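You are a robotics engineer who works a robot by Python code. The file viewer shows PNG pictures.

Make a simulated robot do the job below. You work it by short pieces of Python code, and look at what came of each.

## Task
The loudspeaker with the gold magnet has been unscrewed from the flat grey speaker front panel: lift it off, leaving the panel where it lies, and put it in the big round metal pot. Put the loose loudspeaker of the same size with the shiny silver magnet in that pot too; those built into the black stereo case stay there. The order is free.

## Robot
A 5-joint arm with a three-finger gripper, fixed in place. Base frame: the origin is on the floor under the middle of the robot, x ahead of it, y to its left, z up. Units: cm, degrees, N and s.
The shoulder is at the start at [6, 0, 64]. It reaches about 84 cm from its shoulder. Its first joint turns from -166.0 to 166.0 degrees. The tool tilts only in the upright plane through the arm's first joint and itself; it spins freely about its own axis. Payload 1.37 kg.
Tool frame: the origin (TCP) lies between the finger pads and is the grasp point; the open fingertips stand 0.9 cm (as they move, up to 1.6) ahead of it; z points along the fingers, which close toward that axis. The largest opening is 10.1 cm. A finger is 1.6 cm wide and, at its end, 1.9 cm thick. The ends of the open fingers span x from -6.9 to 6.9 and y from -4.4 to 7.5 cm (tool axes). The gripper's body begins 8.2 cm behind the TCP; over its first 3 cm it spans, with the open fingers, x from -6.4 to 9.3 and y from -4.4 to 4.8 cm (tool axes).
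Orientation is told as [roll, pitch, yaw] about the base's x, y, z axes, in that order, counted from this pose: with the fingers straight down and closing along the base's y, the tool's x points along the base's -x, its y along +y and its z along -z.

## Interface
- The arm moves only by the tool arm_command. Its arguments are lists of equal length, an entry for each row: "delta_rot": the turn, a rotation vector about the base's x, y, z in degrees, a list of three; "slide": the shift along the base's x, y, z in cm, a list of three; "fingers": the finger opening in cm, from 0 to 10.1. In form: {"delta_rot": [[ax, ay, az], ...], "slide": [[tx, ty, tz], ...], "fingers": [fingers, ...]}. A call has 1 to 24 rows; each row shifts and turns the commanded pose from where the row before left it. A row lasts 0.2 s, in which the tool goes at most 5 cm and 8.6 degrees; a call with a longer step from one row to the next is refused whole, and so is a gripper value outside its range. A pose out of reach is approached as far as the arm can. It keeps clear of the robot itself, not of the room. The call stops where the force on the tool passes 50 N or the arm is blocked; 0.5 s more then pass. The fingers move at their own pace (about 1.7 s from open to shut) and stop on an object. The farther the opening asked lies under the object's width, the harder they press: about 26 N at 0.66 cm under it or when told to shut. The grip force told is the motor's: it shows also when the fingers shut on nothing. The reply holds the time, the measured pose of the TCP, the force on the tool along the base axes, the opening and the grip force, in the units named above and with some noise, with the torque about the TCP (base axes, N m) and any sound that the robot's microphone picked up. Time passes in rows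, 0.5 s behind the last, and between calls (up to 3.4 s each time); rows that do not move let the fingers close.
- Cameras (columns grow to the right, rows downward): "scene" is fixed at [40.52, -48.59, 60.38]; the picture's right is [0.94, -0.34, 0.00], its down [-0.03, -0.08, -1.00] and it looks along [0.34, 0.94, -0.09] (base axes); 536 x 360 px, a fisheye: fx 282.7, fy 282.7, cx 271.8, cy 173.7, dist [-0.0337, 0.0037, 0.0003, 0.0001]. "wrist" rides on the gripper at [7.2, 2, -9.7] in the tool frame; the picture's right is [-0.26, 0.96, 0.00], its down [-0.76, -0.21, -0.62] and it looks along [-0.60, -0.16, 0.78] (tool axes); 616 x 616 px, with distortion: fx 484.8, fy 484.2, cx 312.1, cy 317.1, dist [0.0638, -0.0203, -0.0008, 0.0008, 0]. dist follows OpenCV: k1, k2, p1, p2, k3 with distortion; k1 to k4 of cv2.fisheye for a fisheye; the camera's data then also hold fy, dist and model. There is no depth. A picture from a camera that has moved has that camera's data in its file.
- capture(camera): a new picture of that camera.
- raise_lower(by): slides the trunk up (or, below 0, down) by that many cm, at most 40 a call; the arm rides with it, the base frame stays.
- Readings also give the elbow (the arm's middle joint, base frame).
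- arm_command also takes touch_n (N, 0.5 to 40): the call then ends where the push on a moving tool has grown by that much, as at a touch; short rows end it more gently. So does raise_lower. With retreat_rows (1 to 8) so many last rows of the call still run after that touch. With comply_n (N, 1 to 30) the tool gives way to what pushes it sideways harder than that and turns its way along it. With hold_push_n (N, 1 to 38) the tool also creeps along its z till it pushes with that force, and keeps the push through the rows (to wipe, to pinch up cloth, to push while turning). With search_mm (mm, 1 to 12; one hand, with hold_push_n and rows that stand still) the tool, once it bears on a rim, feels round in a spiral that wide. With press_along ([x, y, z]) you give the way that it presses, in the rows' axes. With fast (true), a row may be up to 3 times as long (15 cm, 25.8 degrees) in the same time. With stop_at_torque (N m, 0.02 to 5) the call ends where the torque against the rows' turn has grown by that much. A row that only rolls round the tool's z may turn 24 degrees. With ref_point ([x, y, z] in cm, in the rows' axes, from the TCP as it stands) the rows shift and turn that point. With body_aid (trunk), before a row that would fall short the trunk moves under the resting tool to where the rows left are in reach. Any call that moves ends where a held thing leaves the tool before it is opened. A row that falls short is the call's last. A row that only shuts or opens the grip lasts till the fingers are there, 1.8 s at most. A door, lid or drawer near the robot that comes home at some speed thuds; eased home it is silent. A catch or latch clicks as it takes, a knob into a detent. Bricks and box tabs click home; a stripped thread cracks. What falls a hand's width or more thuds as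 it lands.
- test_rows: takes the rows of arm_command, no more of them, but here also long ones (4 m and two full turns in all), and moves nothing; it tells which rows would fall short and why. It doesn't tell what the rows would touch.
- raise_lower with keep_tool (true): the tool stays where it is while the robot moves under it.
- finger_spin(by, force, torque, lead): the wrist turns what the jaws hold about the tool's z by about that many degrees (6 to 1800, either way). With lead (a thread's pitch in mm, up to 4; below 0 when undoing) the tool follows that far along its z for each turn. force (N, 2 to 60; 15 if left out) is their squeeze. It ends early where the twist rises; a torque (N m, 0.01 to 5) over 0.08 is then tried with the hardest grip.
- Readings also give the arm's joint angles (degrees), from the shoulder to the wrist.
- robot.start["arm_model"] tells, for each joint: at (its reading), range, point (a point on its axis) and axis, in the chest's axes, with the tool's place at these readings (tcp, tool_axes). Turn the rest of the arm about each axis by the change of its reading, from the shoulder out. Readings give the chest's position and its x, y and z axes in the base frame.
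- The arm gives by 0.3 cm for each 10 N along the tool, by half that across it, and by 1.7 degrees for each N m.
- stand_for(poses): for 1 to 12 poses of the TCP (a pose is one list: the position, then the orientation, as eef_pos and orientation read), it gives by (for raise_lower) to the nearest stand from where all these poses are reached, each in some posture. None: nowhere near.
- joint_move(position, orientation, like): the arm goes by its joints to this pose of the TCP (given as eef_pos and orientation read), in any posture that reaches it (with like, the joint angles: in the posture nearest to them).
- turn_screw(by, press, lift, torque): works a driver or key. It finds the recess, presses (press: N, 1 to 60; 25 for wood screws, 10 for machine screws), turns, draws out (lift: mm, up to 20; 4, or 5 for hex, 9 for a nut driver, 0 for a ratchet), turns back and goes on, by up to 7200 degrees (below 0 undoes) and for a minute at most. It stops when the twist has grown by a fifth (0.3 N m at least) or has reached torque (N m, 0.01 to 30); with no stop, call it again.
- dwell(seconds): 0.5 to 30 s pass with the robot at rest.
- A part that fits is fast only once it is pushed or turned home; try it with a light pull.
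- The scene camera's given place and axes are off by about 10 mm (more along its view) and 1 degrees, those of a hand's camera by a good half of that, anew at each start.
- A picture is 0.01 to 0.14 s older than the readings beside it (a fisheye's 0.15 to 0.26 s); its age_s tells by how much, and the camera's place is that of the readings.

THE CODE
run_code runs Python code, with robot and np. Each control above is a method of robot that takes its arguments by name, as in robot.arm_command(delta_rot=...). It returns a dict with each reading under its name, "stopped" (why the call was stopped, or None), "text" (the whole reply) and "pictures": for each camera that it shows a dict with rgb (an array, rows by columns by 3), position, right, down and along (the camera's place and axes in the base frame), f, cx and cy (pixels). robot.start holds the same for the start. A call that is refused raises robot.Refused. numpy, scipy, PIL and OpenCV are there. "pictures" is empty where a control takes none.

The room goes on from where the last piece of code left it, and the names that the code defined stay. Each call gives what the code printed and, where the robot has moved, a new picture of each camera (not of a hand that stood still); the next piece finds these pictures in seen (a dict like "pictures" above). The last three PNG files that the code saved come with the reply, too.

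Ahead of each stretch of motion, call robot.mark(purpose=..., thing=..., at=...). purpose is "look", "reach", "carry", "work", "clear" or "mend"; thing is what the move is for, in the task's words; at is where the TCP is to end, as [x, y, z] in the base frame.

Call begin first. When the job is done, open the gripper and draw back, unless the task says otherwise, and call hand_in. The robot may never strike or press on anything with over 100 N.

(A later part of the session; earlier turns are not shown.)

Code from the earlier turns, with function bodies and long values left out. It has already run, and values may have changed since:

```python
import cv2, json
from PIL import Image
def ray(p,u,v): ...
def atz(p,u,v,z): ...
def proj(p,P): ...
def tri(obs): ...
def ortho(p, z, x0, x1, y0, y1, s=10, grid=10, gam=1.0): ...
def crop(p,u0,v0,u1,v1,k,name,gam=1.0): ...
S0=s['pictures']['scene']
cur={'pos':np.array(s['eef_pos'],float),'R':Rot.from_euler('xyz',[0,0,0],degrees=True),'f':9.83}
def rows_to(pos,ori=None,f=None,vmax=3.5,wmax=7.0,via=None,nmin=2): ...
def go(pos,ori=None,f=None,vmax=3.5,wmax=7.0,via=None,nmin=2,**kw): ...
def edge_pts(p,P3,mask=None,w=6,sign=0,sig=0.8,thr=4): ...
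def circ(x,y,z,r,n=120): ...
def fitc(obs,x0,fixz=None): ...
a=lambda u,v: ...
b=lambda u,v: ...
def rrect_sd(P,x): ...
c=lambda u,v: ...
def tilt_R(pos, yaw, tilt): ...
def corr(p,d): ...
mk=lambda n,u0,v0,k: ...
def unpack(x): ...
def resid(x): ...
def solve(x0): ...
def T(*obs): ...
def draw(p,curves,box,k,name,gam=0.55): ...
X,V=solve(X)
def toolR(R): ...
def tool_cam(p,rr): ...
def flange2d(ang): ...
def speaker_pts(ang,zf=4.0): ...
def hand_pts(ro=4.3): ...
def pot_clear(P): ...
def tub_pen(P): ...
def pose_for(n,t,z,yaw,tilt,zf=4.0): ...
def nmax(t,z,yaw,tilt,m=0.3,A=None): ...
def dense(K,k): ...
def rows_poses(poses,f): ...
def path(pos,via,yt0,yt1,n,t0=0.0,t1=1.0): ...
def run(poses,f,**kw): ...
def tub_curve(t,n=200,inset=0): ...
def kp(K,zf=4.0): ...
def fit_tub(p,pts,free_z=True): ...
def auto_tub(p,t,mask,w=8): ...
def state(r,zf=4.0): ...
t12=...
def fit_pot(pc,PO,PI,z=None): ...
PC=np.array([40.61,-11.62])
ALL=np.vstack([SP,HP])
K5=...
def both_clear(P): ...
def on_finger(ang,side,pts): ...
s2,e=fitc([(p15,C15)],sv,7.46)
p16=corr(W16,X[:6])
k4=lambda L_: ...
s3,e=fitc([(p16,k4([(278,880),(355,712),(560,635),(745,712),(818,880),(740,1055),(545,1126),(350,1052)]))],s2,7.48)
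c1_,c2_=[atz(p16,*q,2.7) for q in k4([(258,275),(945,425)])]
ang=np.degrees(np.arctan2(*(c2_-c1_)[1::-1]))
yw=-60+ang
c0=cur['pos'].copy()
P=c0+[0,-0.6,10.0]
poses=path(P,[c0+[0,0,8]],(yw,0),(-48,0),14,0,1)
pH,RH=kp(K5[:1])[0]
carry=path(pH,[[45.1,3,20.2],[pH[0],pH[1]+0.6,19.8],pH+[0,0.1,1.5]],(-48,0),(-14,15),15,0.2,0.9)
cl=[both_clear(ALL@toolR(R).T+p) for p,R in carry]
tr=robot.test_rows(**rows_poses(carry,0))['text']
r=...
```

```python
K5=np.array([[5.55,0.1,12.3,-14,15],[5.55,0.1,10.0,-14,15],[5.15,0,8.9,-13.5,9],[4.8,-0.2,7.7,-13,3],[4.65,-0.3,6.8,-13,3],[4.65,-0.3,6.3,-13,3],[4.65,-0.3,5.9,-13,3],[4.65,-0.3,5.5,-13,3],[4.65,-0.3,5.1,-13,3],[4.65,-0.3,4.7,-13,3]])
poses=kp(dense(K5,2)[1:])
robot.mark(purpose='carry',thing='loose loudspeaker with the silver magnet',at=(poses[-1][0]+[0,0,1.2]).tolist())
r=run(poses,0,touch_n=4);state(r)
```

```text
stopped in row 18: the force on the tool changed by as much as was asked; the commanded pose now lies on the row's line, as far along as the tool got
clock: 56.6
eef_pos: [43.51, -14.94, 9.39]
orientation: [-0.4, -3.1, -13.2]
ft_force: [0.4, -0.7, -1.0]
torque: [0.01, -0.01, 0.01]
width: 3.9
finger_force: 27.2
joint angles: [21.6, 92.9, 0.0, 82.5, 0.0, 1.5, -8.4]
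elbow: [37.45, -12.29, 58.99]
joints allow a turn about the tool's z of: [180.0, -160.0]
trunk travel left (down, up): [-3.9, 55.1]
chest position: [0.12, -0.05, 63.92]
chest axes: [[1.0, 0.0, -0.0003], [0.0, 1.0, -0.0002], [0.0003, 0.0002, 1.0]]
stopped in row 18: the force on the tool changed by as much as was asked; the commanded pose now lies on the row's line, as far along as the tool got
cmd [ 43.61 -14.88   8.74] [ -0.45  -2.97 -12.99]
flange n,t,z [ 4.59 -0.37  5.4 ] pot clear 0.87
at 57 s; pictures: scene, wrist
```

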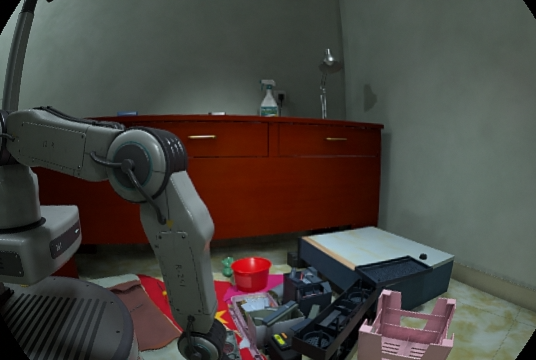

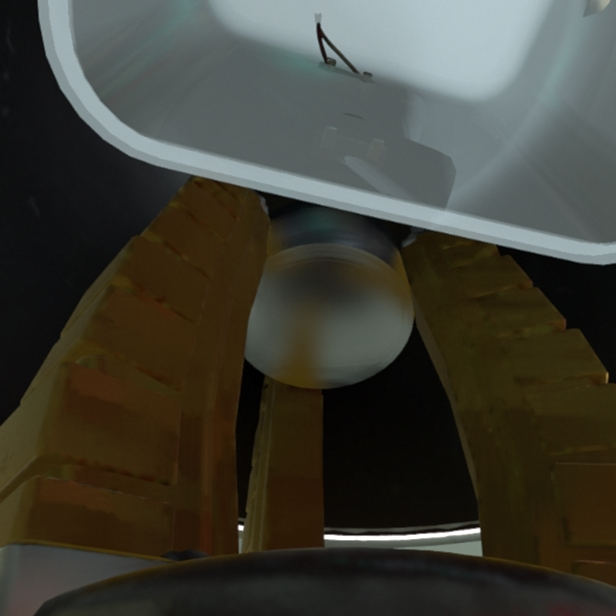

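```python
cur['pos']=np.array([43.61,-14.88,9.36]);cur['R']=poses[-1][1]
Pend=np.array([39.5,-13.0,27.0])
robot.mark(purpose='clear',thing='loose loudspeaker with the silver magnet',at=Pend.tolist())
r=robot.arm_command(delta_rot=[[0,0,0]],slide=[[0,0,0]],fingers=[5.8]);cur['f']=5.8;print(r['text'])
W19=robot.capture(camera='wrist')['pictures']['wrist'];crop(W19,0,0,616,616,1,'c1.png',0.6)
if r['width']>5.2 and np.linalg.norm(r['ft_force'])<5:
    poses=path(Pend,[[43.5,-14.85,13],[43.4,-14.8,19]],(-13,3),(-13,0),12)
    r=run(poses,[5.8 if p[2]<16.5 else 9.0 for p,_ in poses])
```

```text
clock: 57.3
eef_pos: [43.51, -14.94, 9.37]
orientation: [-0.4, -3.1, -13.2]
ft_force: [-0.1, -0.4, -1.3]
mean force: [0.22, 0.09, -0.36]
torque: [0.02, 0.05, 0.05]
width: 5.68
finger_force: 2.8
joint angles: [21.6, 92.9, 0.0, 82.4, 0.0, 1.5, -8.4]
elbow: [37.45, -12.29, 58.99]
joints allow a turn about the tool's z of: [180.0, -160.0]
trunk travel left (down, up): [-3.9, 55.1]
chest position: [0.11, -0.05, 63.92]
chest axes: [[1.0, 0.0, -0.0002], [0.0, 1.0, -0.0002], [0.0002, 0.0002, 1.0]]
None
clock: 60.0
eef_pos: [39.61, -13.24, 27.05]
orientation: [0.1, -0.2, -13.0]
ft_force: [0.3, 0.0, -0.3]
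torque: [-0.04, -0.02, 0.03]
width: 8.82
finger_force: 1.0
joint angles: [21.3, 62.1, 0.0, 115.7, 0.0, 2.0, -8.4]
elbow: [35.36, -11.45, 76.6]
joints allow a turn about the tool's z of: [180.0, -160.0]
trunk travel left (down, up): [-3.9, 55.1]
chest position: [0.1, -0.04, 63.92]
chest axes: [[1.0, 0.0, -0.0001], [0.0, 1.0, -0.0003], [0.0001, 0.0003, 1.0]]
cmd [ 39.5 -13.   27. ] [  0.   0. -13.]
at 60 s; pictures: scene, wrist, c1.png
```

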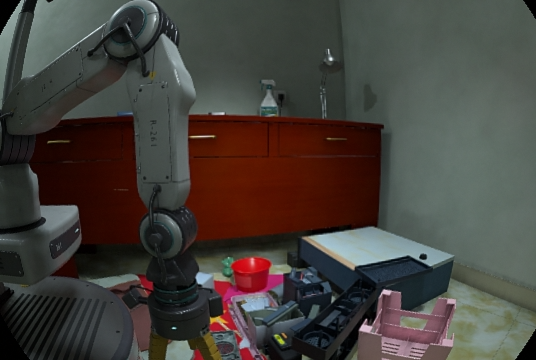

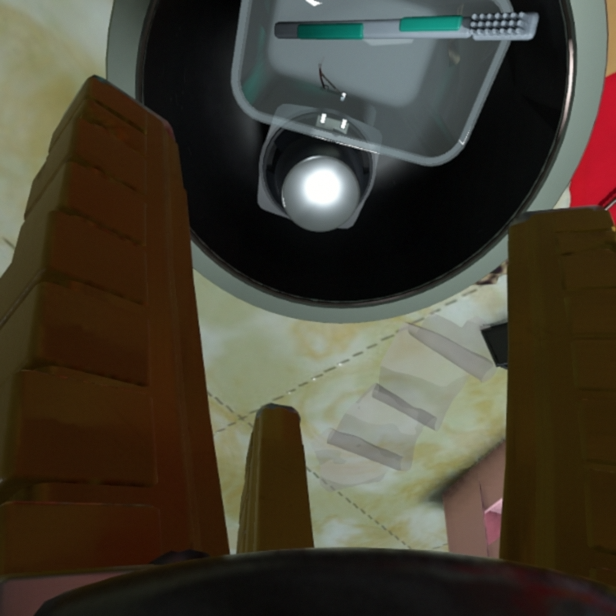

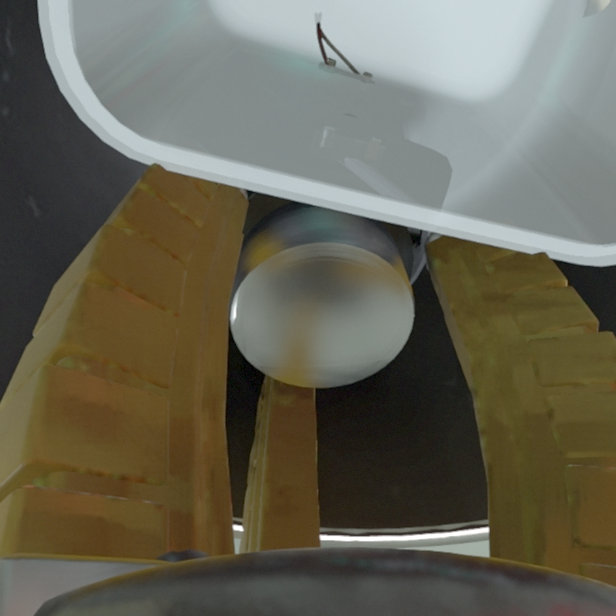

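```python
W20=seen['wrist'];p20=corr(W20,X[:6])
W21=robot.capture(camera='wrist')['pictures']['wrist']
print('shift px',cv2.phaseCorrelate(*[w['rgb'][90:245,245:400,1].astype(np.float32) for w in(W20,W21)]))
tf=fit_tub(W20,[(241,3),(235,45),(231,85),(240,108),(265,124),(340,145),(425,166),(460,155),(485,105),(510,45)])
print('silver',fitc([(p20,[(281,192),(293,165),(322,155),(350,166),(361,194),(349,220),(320,231),(292,219)]),(corr(W19,X[:6]),[(231,315),(260,262),(322,243),(388,264),(414,315),(385,366),(322,387),(258,366)])],[43,-15,10,2.35]))
for n_,q,z,o in(('g0',(298,31),2.81,(37.44,-14.23)),('g3',(462,23),9.0,(42.09,-7.92))):
    Pn=atz(p20,*q,z);print(n_,Pn,np.linalg.norm(Pn[:2]-o))
print('panel corner',atz(p16,577,58,1.05),'was 53.98 13.06')
draw(p20,[tub_curve(tf),circ(PC[0],PC[1],12.8,11.69,400)],(90,0,616,340),2,'c1.png',0.55)
Sf=robot.capture(camera='scene')['pictures']['scene']
Image.fromarray(np.vstack([S0['rgb'][240:360,160:470],Sf['rgb'][240:360,160:470]])).resize((1240,960),Image.BICUBIC).save('c2.png')
```

```text
shift px ((-0.008139371835483189, -0.004465224350127528), 0.9711667051911355)
tub [38.5  -9.55  9.82] yaw 46.97461982044463 shift n,t -2.612916715811545 0.6626852056712089 res 0.09553217827904659
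silver (array([ 43.41, -14.8 ,  10.26,   2.37]), np.float64(0.05125624501298476))
g0 [ 36.4  -12.62   2.81] 1.9199787065965492
g3 [39.37 -4.82  9.  ] 4.125263306146841
panel corner [53.88 13.18  1.05] was 53.98 13.06
at 60 s; pictures: c1.png, c2.png
```

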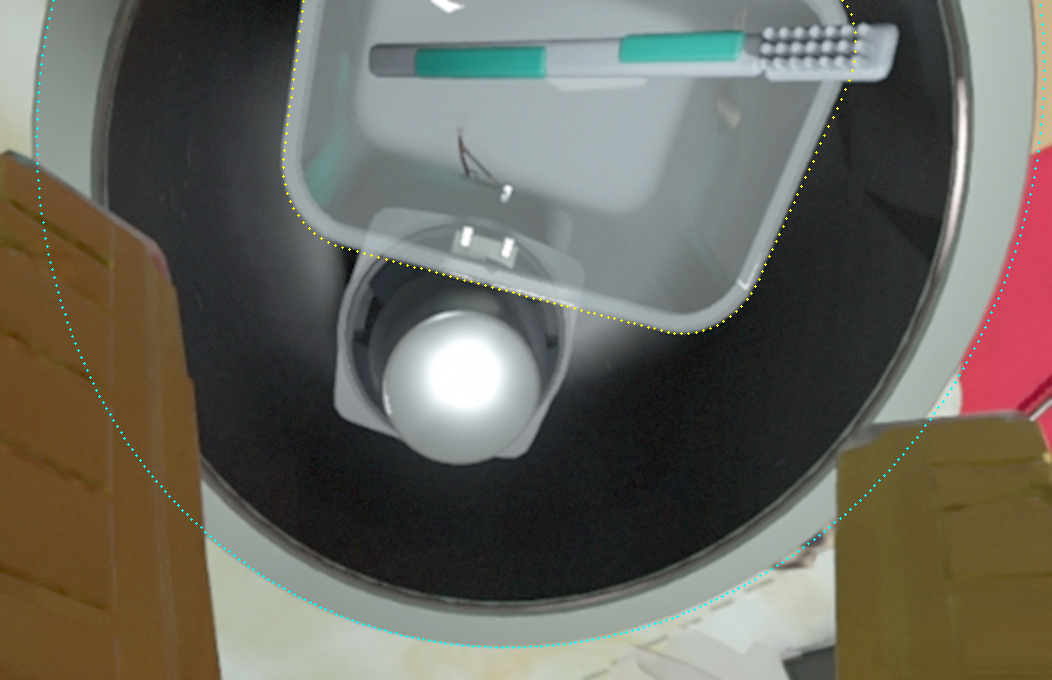

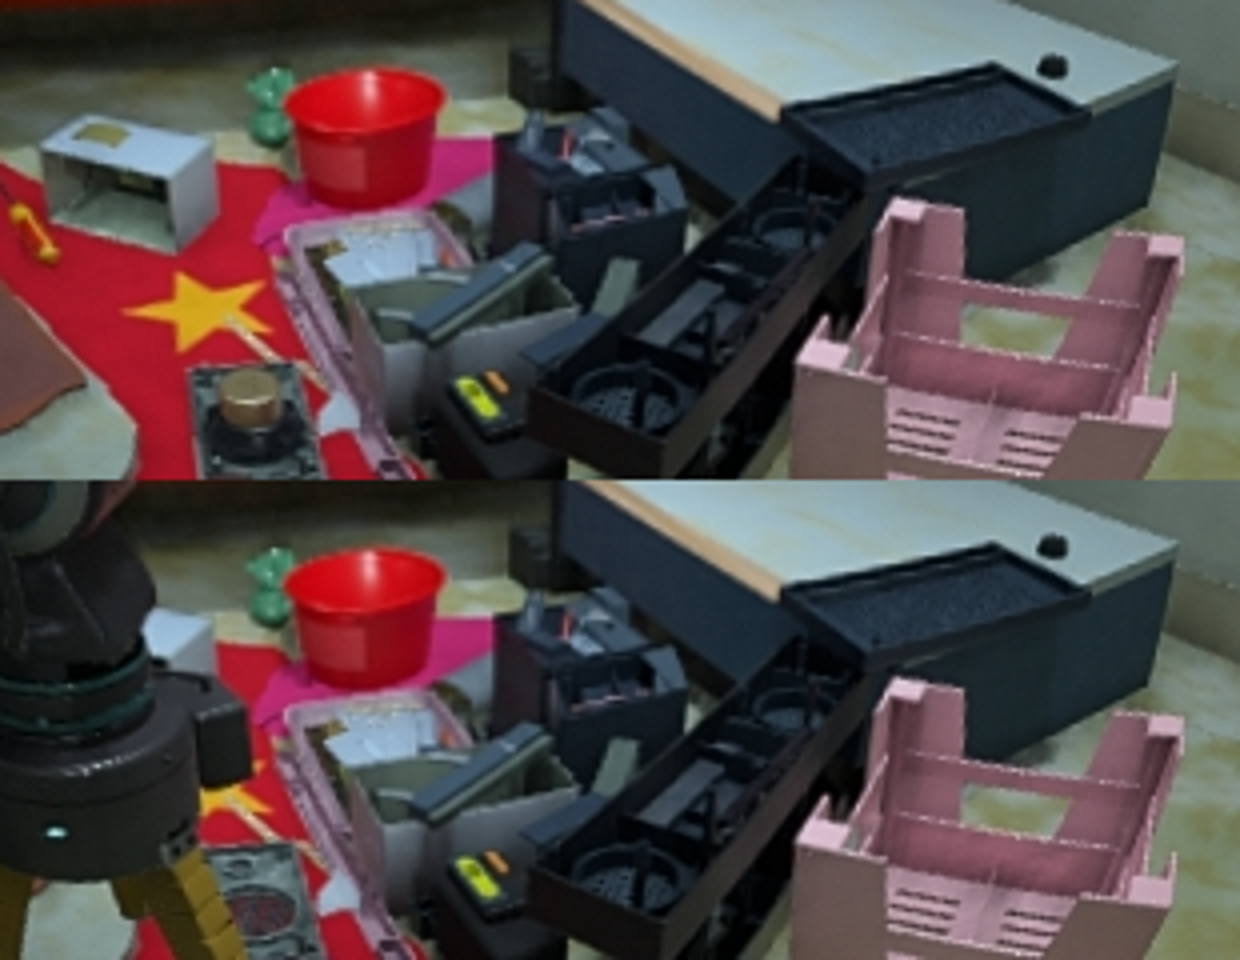

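Request:
hand_in()

```text
Handed in.
```

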